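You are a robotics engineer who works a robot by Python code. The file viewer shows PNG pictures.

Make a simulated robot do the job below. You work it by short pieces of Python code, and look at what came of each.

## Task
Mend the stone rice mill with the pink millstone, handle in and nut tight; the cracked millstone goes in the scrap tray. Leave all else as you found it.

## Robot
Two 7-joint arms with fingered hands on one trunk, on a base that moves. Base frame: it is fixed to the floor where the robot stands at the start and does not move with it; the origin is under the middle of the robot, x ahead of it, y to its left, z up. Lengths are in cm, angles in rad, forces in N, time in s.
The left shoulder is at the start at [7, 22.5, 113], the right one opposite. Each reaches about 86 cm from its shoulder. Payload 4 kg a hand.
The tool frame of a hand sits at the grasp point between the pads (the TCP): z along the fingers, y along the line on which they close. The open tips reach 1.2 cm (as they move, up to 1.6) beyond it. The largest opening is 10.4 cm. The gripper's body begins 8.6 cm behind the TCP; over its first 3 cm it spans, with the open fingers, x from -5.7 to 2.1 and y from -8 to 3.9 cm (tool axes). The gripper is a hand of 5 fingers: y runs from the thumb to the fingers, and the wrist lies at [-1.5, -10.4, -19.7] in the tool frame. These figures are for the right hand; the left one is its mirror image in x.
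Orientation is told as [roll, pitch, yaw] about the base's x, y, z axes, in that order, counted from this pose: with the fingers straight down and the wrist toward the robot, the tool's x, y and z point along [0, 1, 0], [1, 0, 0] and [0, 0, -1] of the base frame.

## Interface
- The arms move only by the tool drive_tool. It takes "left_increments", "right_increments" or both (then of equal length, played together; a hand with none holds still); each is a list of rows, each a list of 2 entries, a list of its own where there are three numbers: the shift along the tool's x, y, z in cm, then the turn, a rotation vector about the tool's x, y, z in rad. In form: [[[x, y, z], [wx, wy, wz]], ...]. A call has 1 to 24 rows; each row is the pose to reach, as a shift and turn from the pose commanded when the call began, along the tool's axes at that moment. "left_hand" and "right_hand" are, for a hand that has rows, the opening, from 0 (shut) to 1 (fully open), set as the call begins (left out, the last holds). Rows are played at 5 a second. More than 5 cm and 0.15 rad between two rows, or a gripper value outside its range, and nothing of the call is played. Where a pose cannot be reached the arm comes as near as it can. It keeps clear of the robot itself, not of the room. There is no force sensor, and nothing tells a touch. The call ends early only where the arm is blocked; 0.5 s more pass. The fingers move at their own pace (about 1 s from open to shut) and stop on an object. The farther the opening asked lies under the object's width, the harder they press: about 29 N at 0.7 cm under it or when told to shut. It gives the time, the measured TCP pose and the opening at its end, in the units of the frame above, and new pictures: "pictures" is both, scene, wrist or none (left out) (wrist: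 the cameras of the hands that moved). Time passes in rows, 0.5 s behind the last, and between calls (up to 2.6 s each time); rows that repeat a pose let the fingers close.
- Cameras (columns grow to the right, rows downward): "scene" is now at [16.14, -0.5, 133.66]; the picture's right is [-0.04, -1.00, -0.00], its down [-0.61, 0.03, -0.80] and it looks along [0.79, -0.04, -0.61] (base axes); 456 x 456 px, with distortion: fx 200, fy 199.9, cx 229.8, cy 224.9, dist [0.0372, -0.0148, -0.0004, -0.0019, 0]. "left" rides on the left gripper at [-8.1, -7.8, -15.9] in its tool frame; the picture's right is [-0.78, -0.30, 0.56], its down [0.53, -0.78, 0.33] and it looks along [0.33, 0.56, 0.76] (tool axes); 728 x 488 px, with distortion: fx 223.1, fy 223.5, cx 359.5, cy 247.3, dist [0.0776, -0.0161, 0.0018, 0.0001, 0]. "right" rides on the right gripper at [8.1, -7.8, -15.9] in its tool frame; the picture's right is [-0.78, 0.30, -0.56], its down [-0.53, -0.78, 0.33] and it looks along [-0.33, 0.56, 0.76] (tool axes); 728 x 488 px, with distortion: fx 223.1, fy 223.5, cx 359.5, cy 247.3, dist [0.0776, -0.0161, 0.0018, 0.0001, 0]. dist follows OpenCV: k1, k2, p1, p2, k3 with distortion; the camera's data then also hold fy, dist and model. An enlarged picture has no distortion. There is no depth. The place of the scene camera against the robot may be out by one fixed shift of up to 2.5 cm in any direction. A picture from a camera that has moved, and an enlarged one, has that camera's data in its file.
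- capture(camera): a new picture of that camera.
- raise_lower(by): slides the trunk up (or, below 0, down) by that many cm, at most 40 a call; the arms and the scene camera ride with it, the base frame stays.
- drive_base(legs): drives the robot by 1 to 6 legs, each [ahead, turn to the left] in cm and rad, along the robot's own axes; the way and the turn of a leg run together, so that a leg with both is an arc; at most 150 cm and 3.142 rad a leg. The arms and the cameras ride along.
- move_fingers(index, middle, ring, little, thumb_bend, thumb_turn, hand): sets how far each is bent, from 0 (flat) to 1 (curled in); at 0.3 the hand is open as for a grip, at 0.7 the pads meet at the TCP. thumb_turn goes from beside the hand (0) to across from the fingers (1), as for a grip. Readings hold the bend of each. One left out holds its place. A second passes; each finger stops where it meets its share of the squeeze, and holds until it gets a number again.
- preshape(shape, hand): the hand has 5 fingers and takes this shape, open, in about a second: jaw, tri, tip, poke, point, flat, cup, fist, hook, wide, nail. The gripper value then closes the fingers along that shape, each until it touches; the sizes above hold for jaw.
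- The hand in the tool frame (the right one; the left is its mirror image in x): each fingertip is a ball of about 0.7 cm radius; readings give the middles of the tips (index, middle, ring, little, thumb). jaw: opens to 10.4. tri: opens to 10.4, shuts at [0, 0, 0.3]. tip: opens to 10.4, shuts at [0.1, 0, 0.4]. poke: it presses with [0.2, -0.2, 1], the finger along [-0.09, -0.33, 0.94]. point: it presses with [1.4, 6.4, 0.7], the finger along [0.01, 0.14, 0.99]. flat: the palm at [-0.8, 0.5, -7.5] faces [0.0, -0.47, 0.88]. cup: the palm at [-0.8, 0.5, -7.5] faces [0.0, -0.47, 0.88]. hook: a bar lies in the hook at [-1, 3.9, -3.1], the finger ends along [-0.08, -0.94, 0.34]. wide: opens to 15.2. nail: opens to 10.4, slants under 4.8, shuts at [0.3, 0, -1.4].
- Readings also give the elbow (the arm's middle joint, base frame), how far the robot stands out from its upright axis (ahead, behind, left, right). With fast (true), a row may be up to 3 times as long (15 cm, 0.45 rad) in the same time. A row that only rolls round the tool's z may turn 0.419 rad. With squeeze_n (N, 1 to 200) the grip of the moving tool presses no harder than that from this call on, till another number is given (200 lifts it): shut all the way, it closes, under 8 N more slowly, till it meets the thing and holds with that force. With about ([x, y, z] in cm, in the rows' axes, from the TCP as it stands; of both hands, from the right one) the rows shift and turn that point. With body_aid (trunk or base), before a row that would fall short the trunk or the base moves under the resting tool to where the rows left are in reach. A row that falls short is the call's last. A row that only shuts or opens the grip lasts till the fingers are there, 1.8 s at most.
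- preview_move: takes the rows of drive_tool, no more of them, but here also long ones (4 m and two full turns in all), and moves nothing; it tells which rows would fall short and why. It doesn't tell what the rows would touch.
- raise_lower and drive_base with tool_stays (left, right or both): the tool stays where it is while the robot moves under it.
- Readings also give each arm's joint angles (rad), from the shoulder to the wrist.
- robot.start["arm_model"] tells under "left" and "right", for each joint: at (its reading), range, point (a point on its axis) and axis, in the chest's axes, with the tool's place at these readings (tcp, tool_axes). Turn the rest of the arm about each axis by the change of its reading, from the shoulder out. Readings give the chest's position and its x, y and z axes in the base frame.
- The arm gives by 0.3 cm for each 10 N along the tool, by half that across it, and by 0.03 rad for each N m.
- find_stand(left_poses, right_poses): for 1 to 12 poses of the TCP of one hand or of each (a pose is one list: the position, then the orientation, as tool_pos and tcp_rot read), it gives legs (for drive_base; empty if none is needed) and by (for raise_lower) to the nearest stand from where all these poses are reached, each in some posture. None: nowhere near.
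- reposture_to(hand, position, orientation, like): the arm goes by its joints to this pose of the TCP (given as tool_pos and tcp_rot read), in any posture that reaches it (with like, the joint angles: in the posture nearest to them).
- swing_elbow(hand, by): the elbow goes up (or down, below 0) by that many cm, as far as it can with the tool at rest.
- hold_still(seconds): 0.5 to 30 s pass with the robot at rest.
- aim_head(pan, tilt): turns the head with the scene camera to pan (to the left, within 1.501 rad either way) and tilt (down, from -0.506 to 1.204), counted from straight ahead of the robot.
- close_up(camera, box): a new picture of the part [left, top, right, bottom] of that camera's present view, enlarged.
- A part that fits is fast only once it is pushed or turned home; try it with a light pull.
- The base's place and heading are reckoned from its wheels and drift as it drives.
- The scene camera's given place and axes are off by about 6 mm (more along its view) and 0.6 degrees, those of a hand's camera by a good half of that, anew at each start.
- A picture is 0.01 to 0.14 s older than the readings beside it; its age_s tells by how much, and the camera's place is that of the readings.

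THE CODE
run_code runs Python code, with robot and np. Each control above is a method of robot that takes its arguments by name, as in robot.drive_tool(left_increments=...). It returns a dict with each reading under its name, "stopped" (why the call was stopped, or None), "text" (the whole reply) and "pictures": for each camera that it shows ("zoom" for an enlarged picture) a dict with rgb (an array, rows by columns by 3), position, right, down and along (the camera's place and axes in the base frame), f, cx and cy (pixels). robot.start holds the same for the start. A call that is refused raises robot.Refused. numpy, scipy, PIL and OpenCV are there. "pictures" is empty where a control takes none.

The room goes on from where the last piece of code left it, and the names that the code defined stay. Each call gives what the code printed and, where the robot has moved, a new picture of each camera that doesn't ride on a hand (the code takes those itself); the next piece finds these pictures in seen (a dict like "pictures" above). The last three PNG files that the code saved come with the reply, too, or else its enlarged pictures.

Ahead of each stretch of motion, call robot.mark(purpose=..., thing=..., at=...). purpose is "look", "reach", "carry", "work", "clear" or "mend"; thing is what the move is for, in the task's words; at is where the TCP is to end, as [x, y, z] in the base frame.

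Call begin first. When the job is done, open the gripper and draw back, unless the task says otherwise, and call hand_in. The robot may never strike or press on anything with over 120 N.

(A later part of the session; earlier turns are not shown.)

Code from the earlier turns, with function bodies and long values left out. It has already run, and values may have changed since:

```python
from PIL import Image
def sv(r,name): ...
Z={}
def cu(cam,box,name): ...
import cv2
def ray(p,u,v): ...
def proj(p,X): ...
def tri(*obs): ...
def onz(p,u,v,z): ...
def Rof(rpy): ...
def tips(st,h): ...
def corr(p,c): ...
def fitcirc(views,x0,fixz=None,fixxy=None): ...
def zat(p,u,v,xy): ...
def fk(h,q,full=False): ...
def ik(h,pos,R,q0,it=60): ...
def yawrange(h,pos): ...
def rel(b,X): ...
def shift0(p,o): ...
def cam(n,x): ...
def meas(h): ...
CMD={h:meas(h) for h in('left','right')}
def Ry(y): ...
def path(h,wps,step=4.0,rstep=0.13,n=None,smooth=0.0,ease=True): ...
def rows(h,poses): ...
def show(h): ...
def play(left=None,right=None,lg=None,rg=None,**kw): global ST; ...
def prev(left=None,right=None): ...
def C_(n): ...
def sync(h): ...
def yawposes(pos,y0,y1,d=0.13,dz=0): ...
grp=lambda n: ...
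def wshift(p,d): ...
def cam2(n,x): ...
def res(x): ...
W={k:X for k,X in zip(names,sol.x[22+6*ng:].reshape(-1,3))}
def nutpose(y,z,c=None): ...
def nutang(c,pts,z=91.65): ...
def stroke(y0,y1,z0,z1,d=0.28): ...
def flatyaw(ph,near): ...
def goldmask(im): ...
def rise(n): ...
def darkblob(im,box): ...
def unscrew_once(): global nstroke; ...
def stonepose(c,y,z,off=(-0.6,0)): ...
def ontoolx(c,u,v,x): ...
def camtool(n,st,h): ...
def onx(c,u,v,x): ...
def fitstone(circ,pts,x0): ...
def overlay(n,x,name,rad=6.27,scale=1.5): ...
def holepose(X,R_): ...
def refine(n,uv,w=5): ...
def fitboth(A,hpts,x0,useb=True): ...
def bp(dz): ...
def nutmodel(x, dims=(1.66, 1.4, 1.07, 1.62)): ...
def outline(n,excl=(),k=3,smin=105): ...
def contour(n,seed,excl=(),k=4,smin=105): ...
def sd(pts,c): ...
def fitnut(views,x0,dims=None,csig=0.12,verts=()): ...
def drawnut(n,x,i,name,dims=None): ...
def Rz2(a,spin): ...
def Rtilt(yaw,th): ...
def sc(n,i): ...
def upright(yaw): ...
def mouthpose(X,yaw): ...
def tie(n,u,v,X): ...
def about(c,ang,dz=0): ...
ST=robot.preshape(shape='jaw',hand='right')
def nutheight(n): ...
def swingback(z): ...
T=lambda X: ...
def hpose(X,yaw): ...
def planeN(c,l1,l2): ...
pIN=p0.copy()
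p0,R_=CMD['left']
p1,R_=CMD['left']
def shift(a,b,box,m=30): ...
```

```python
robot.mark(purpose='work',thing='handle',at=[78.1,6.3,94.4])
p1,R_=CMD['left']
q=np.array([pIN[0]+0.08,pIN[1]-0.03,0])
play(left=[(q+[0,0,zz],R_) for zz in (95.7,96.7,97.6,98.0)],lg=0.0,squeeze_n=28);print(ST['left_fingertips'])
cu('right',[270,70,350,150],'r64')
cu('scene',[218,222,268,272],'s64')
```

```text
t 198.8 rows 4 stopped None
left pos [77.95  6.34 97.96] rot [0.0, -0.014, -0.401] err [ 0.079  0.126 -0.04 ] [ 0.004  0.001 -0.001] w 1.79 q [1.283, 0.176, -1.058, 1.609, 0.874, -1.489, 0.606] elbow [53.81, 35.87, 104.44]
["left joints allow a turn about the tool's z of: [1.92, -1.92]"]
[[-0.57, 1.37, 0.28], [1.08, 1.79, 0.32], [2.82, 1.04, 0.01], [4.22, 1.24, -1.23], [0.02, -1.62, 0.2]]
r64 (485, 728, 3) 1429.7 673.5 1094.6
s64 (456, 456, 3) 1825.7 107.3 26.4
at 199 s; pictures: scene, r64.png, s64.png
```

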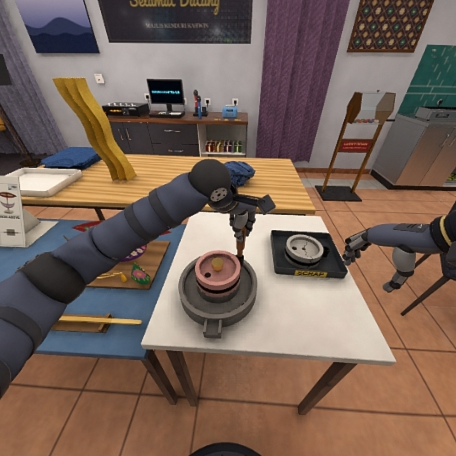

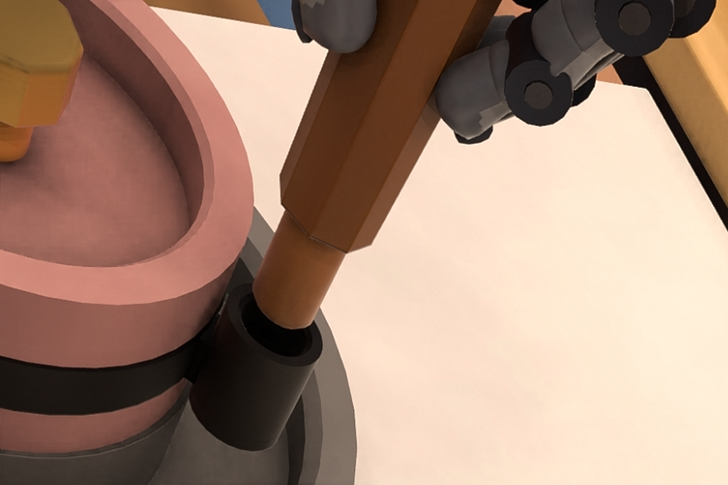

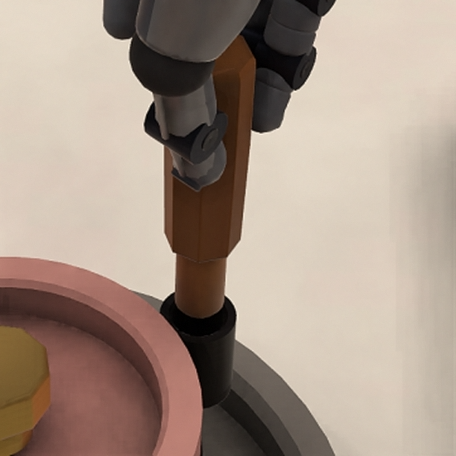

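```python
play(left=[(q+[0,0,zz],R_) for zz in (97.3,96.4,95.5,94.7,94.1,93.6,93.3,93.3)]);print(ST['left_fingertips'])
cu('right',[270,70,350,150],'r65')
play(left=[(q+[0,0,zz],R_) for zz in (93.9,94.3)]);print(ST['left_fingertips'])
cu('right',[270,70,350,150],'r66')
for n in['r65','r66']:
    print(n,'socket',shift('r60',n,(200,400,300,455)),'shoulder',shift('r60',n,(255,320,330,358)),'top',shift('r60',n,(350,40,430,120)),'thumb',shift('r60',n,(225,45,295,115)))
```

```text
t 200.6 rows 8 stopped None
left pos [78.03  6.21 94.28] rot [0.003, -0.026, -0.402] err [ 0.159 -0.004  0.98 ] [ 0.002 -0.011 -0.002] w 1.68 q [1.213, 0.188, -1.093, 1.618, 0.812, -1.424, 0.609] elbow [53.08, 36.3, 102.2]
["left joints allow a turn about the tool's z of: [1.92, -1.92]"]
[[-0.62, 1.19, 0.31], [1.08, 1.79, 0.32], [2.82, 1.04, 0.01], [4.22, 1.24, -1.23], [0.04, -1.38, 0.15]]
r65 (485, 728, 3) 1429.7 673.5 1094.6
t 201.3 rows 2 stopped None
left pos [78.16  6.39 94.36] rot [0.003, -0.018, -0.4] err [0.289 0.176 0.06 ] [ 0.005 -0.004  0.   ] w 1.61 q [1.218, 0.188, -1.089, 1.616, 0.819, -1.435, 0.607] elbow [53.28, 36.17, 102.33]
["left joints allow a turn about the tool's z of: [1.92, -1.92]"]
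[[-0.62, 1.19, 0.31], [1.12, 1.81, 0.43], [2.82, 1.04, 0.01], [4.22, 1.24, -1.23], [0.04, -1.38, 0.15]]
r66 (485, 728, 3) 1429.7 673.5 1094.6
r65 socket [3.562 2.188] shoulder [6.312 4.188] top [5.438 4.562] thumb [11.812 15.312]
r66 socket [-0.438 -1.312] shoulder [ 2.438 -1.812] top [ 1.438 -6.312] thumb [8.562 0.688]
at 201 s; pictures: scene, r65.png, r66.png
```

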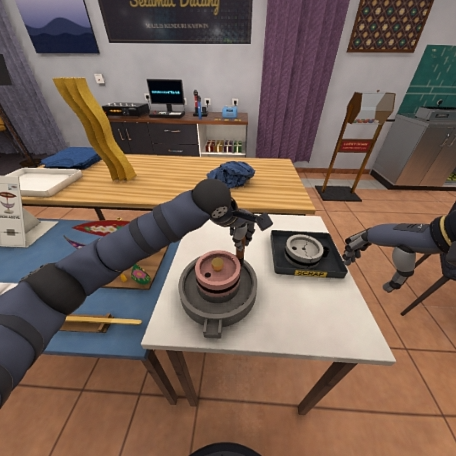

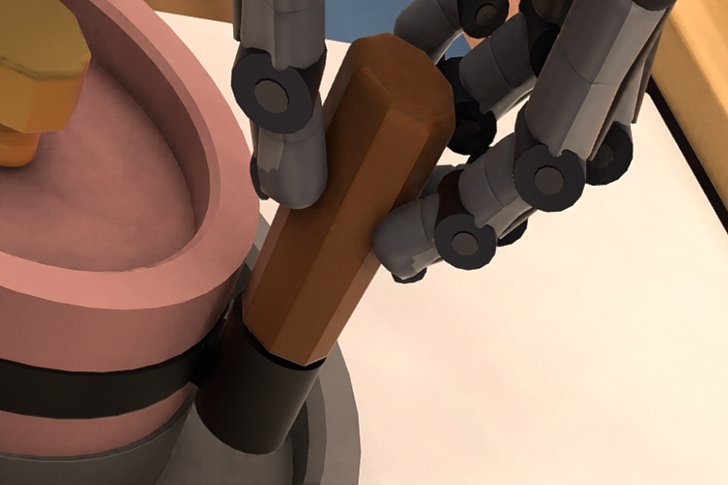

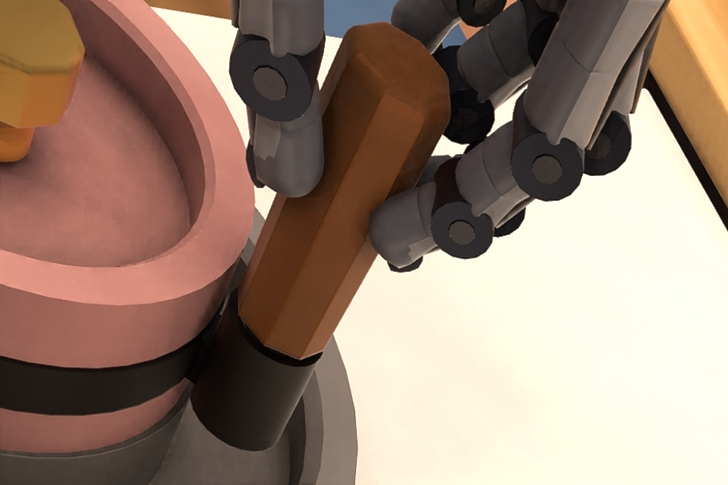

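```python
play(left=[(q+[0,0,94.53],R_)]);print(ST['left_fingertips'])
cu('right',[270,70,350,150],'r67')
for n in['r67']:
    print(n,'socket',shift('r66',n,(200,400,300,455)),'shoulder',shift('r66',n,(255,320,330,358)),'top',shift('r66',n,(350,40,430,120)),'thumb',shift('r66',n,(225,45,295,115)))
Image.fromarray(np.hstack([Z[n]['rgb'][260:470,170:380] for n in ['r65','r66','r67']])).resize((1260,420),Image.BICUBIC).save('cmp.png')
```

```text
t 201.8 rows 1 stopped None
left pos [78.19  6.4  94.39] rot [0.001, -0.016, -0.402] err [ 0.319  0.186 -0.14 ] [ 0.004 -0.001 -0.002] w 1.56 q [1.22, 0.187, -1.087, 1.614, 0.822, -1.436, 0.606] elbow [53.19, 36.12, 102.41]
["left joints allow a turn about the tool's z of: [1.92, -1.92]"]
[[-0.58, 1.12, 0.28], [1.12, 1.81, 0.43], [2.82, 1.04, 0.01], [4.22, 1.24, -1.23], [-0.1, -1.48, 0.21]]
r67 (485, 728, 3) 1429.7 673.5 1094.6
r67 socket [-1.312  0.562] shoulder [-1.312 -1.312] top [-2.562 -4.812] thumb [2.312 1.312]
at 202 s; pictures: scene, r67.png, cmp.png
```

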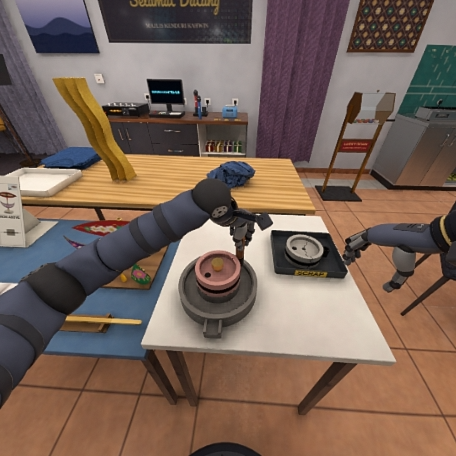

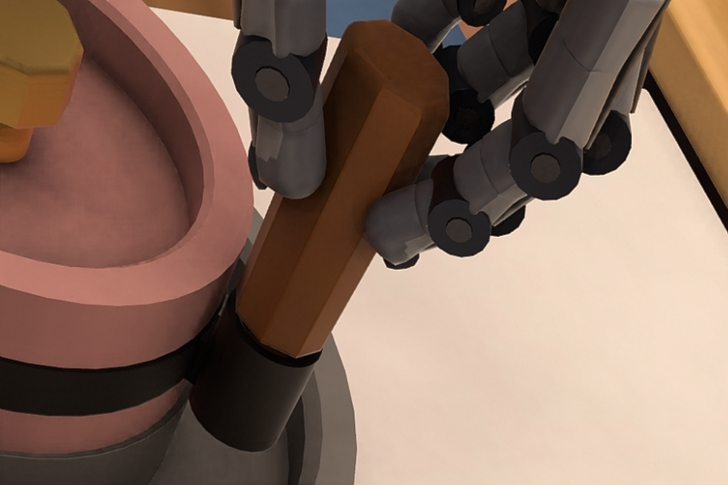

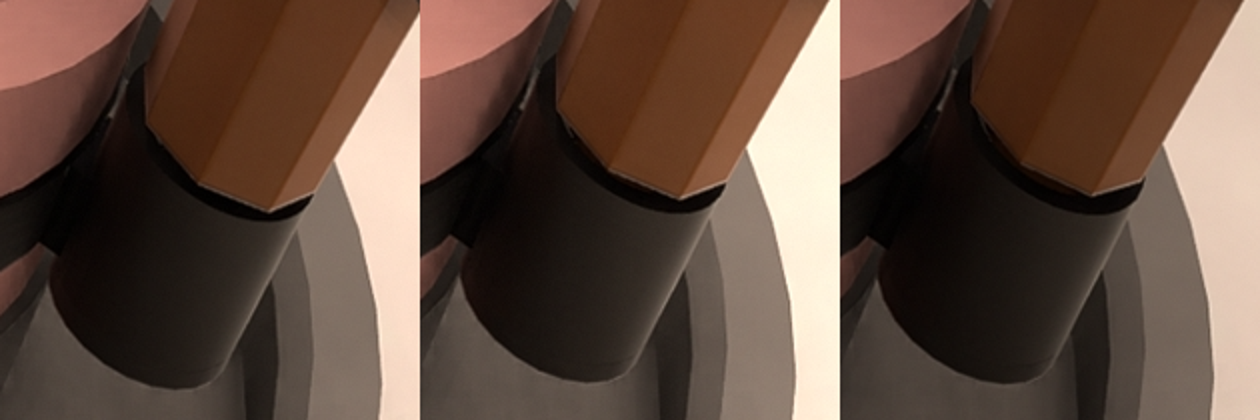

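```python
play(left=[(q+[0,0,zz],R_) for zz in (94.15,93.85)])
robot.mark(purpose='clear',thing='handle',at=[66,27,104])
hold=[(q+[0.1,0.1,94.1],R_),(q+[0.1,0.1,94.3],R_)]
CM=CMD['left'];CMD['left']=hold[-1]
ps=path('left',[(q+[0.1,0.3,100.5],R_),(np.array([74,14,103]),Ry(-0.35)),(np.array([65,28,104]),Ry(-0.3))],step=3.8,smooth=0.5);CMD['left']=CM
play(left=hold+ps,lg=0.7)
cu('right',[225,30,345,150],'r68')
cu('scene',[170,225,360,345],'s68')
cu('scene',[190,235,266,311],'s68m')
```

```text
t 202.6 rows 2 stopped None
left pos [78.13  6.22 94.32] rot [0.002, -0.022, -0.401] err [0.259 0.006 0.47 ] [ 0.003 -0.007 -0.001] w 1.7 q [1.215, 0.187, -1.089, 1.614, 0.815, -1.429, 0.607] elbow [53.16, 36.37, 102.03]
["left joints allow a turn about the tool's z of: [1.92, -1.92]"]
t 205.5 rows 12 stopped None
left pos [ 65.15  28.13 103.79] rot [0.004, 0.0, -0.301] err [ 0.15  0.13 -0.21] [ 0.004 -0.001 -0.001] w 7.01 q [1.185, 0.829, -0.712, 2.136, 1.239, -1.662, 0.564] elbow [40.75, 52.88, 105.72]
["left joints allow a turn about the tool's z of: [3.316, -2.793]"]
r68 (485, 728, 3) 962.8 674.3 891.3
s68 (456, 456, 3) 483.9 143.8 84.0
s68m (456, 456, 3) 1201.8 238.3 -59.8
at 205 s; pictures: scene, r68.png, s68.png, s68m.png
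```

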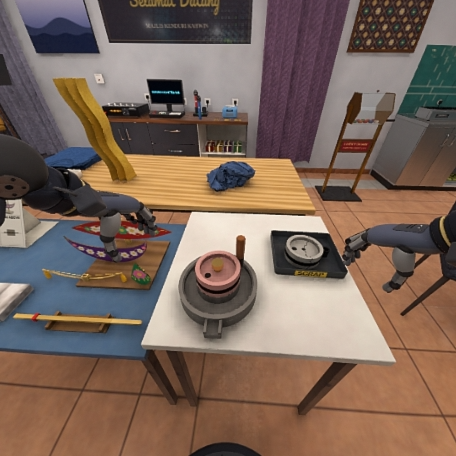

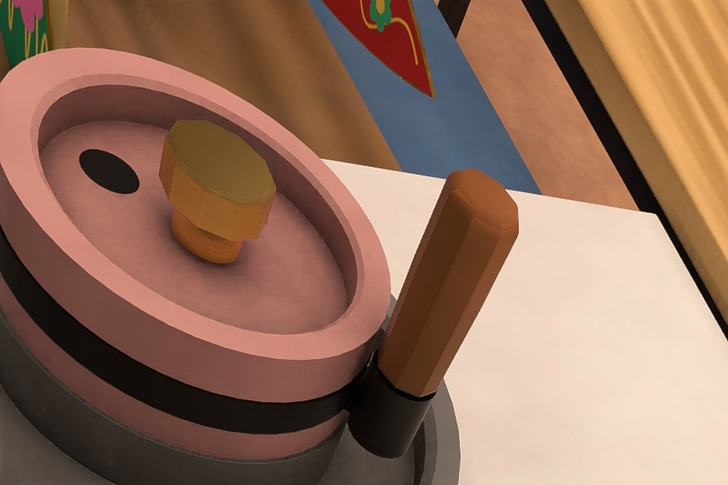

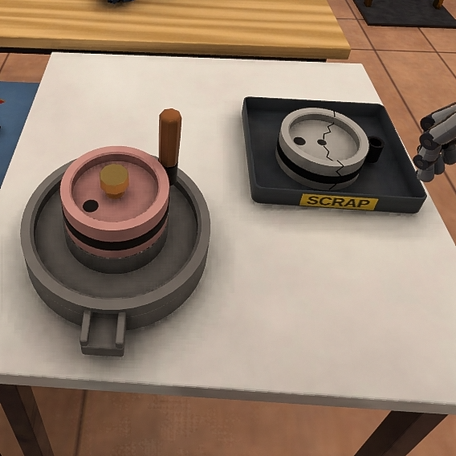

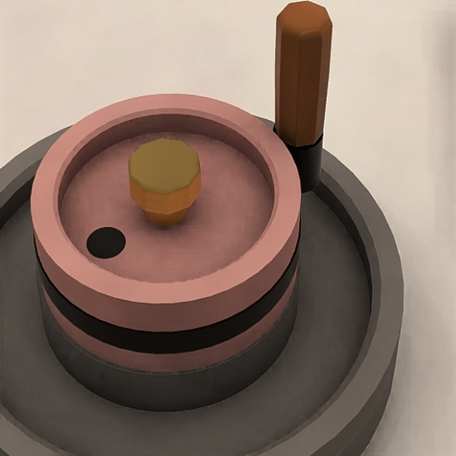

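```python
print('handle top',tri((C_('r68'),484,196),(C_('s68m'),304,18)),'was',W['htop'])
print('nut top',tri((C_('r68'),221,161),(C_('s68m'),165,165)),'was',W['nut'])
cu('scene',[176,240,264,328],'s69')
Image.fromarray(np.hstack([Z['s1_mill']['rgb'],Z['s69']['rgb']])).resize((1824,912),Image.BICUBIC).save('cmp.png')
```

```text
handle top (array([78.415,  6.963, 96.807]), array([0.011, 0.011])) was [74.042  4.965 96.64 ]
nut top (array([73.179, 12.475, 91.73 ]), array([0.032, 0.032])) was [73.22  12.555 91.599]
s69 (456, 456, 3) 1038.6 278.2 -76.8
at 205 s; pictures: s69.png, cmp.png
```

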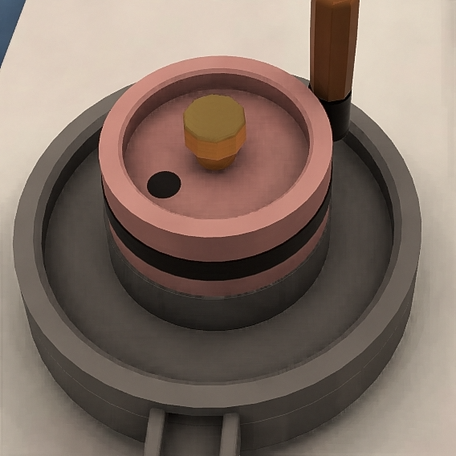

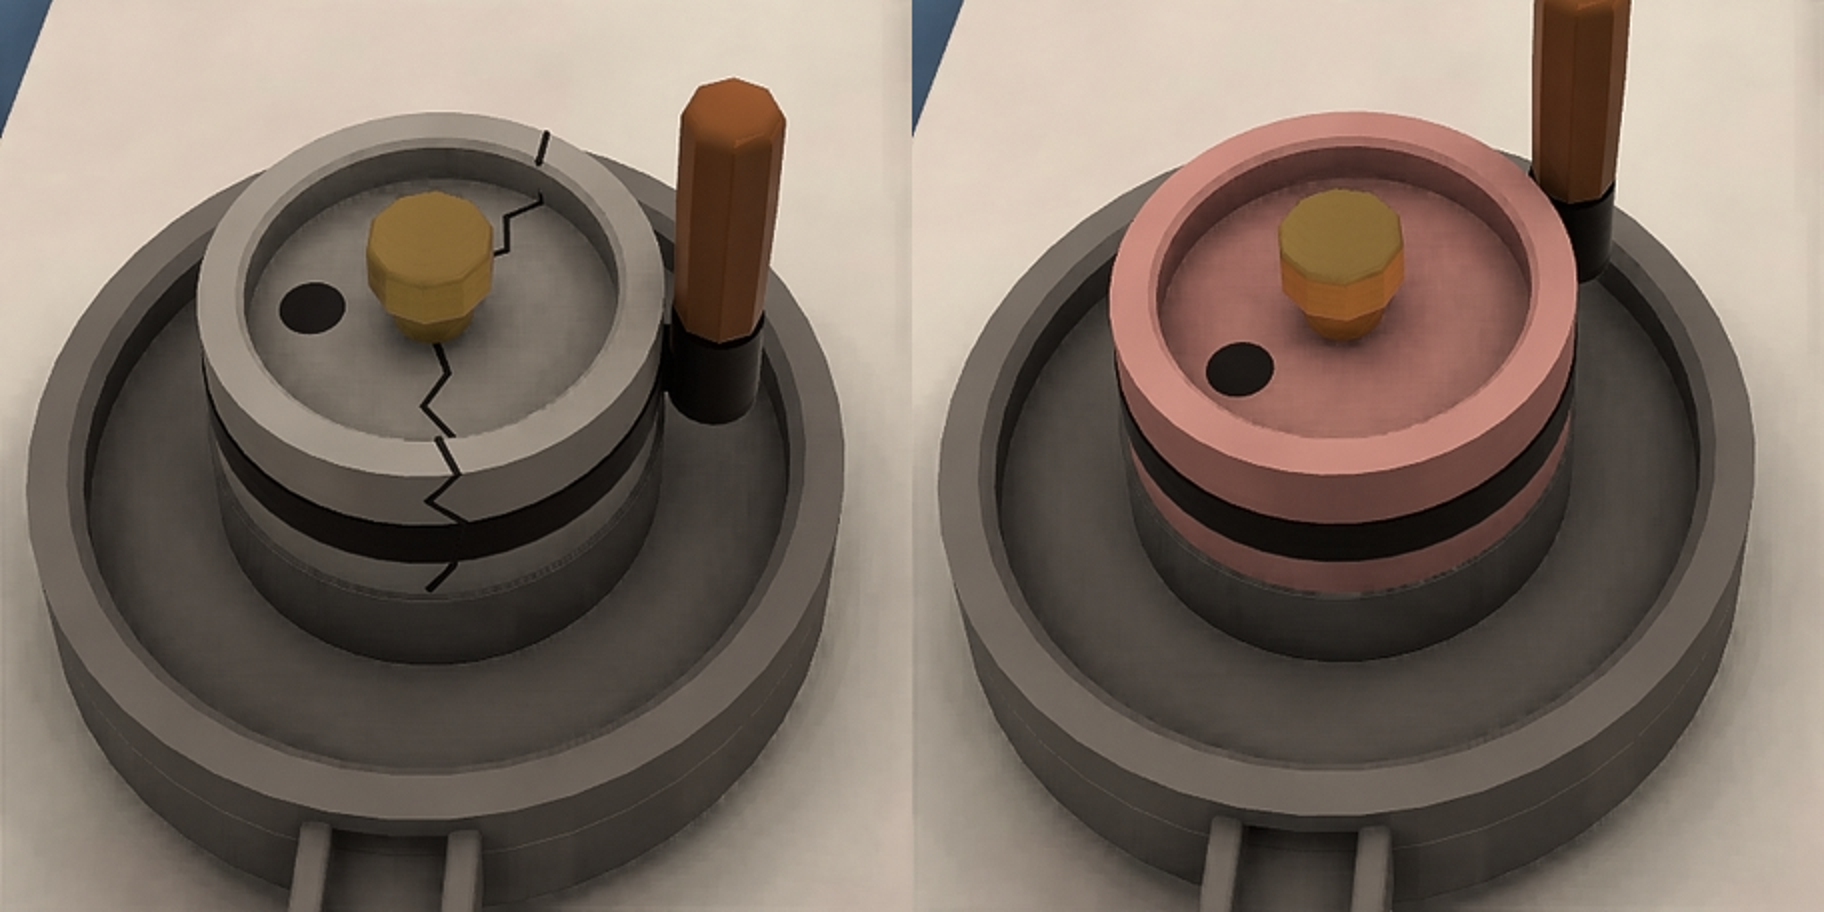

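Request:
hand_in()

```text
Handed in.
```

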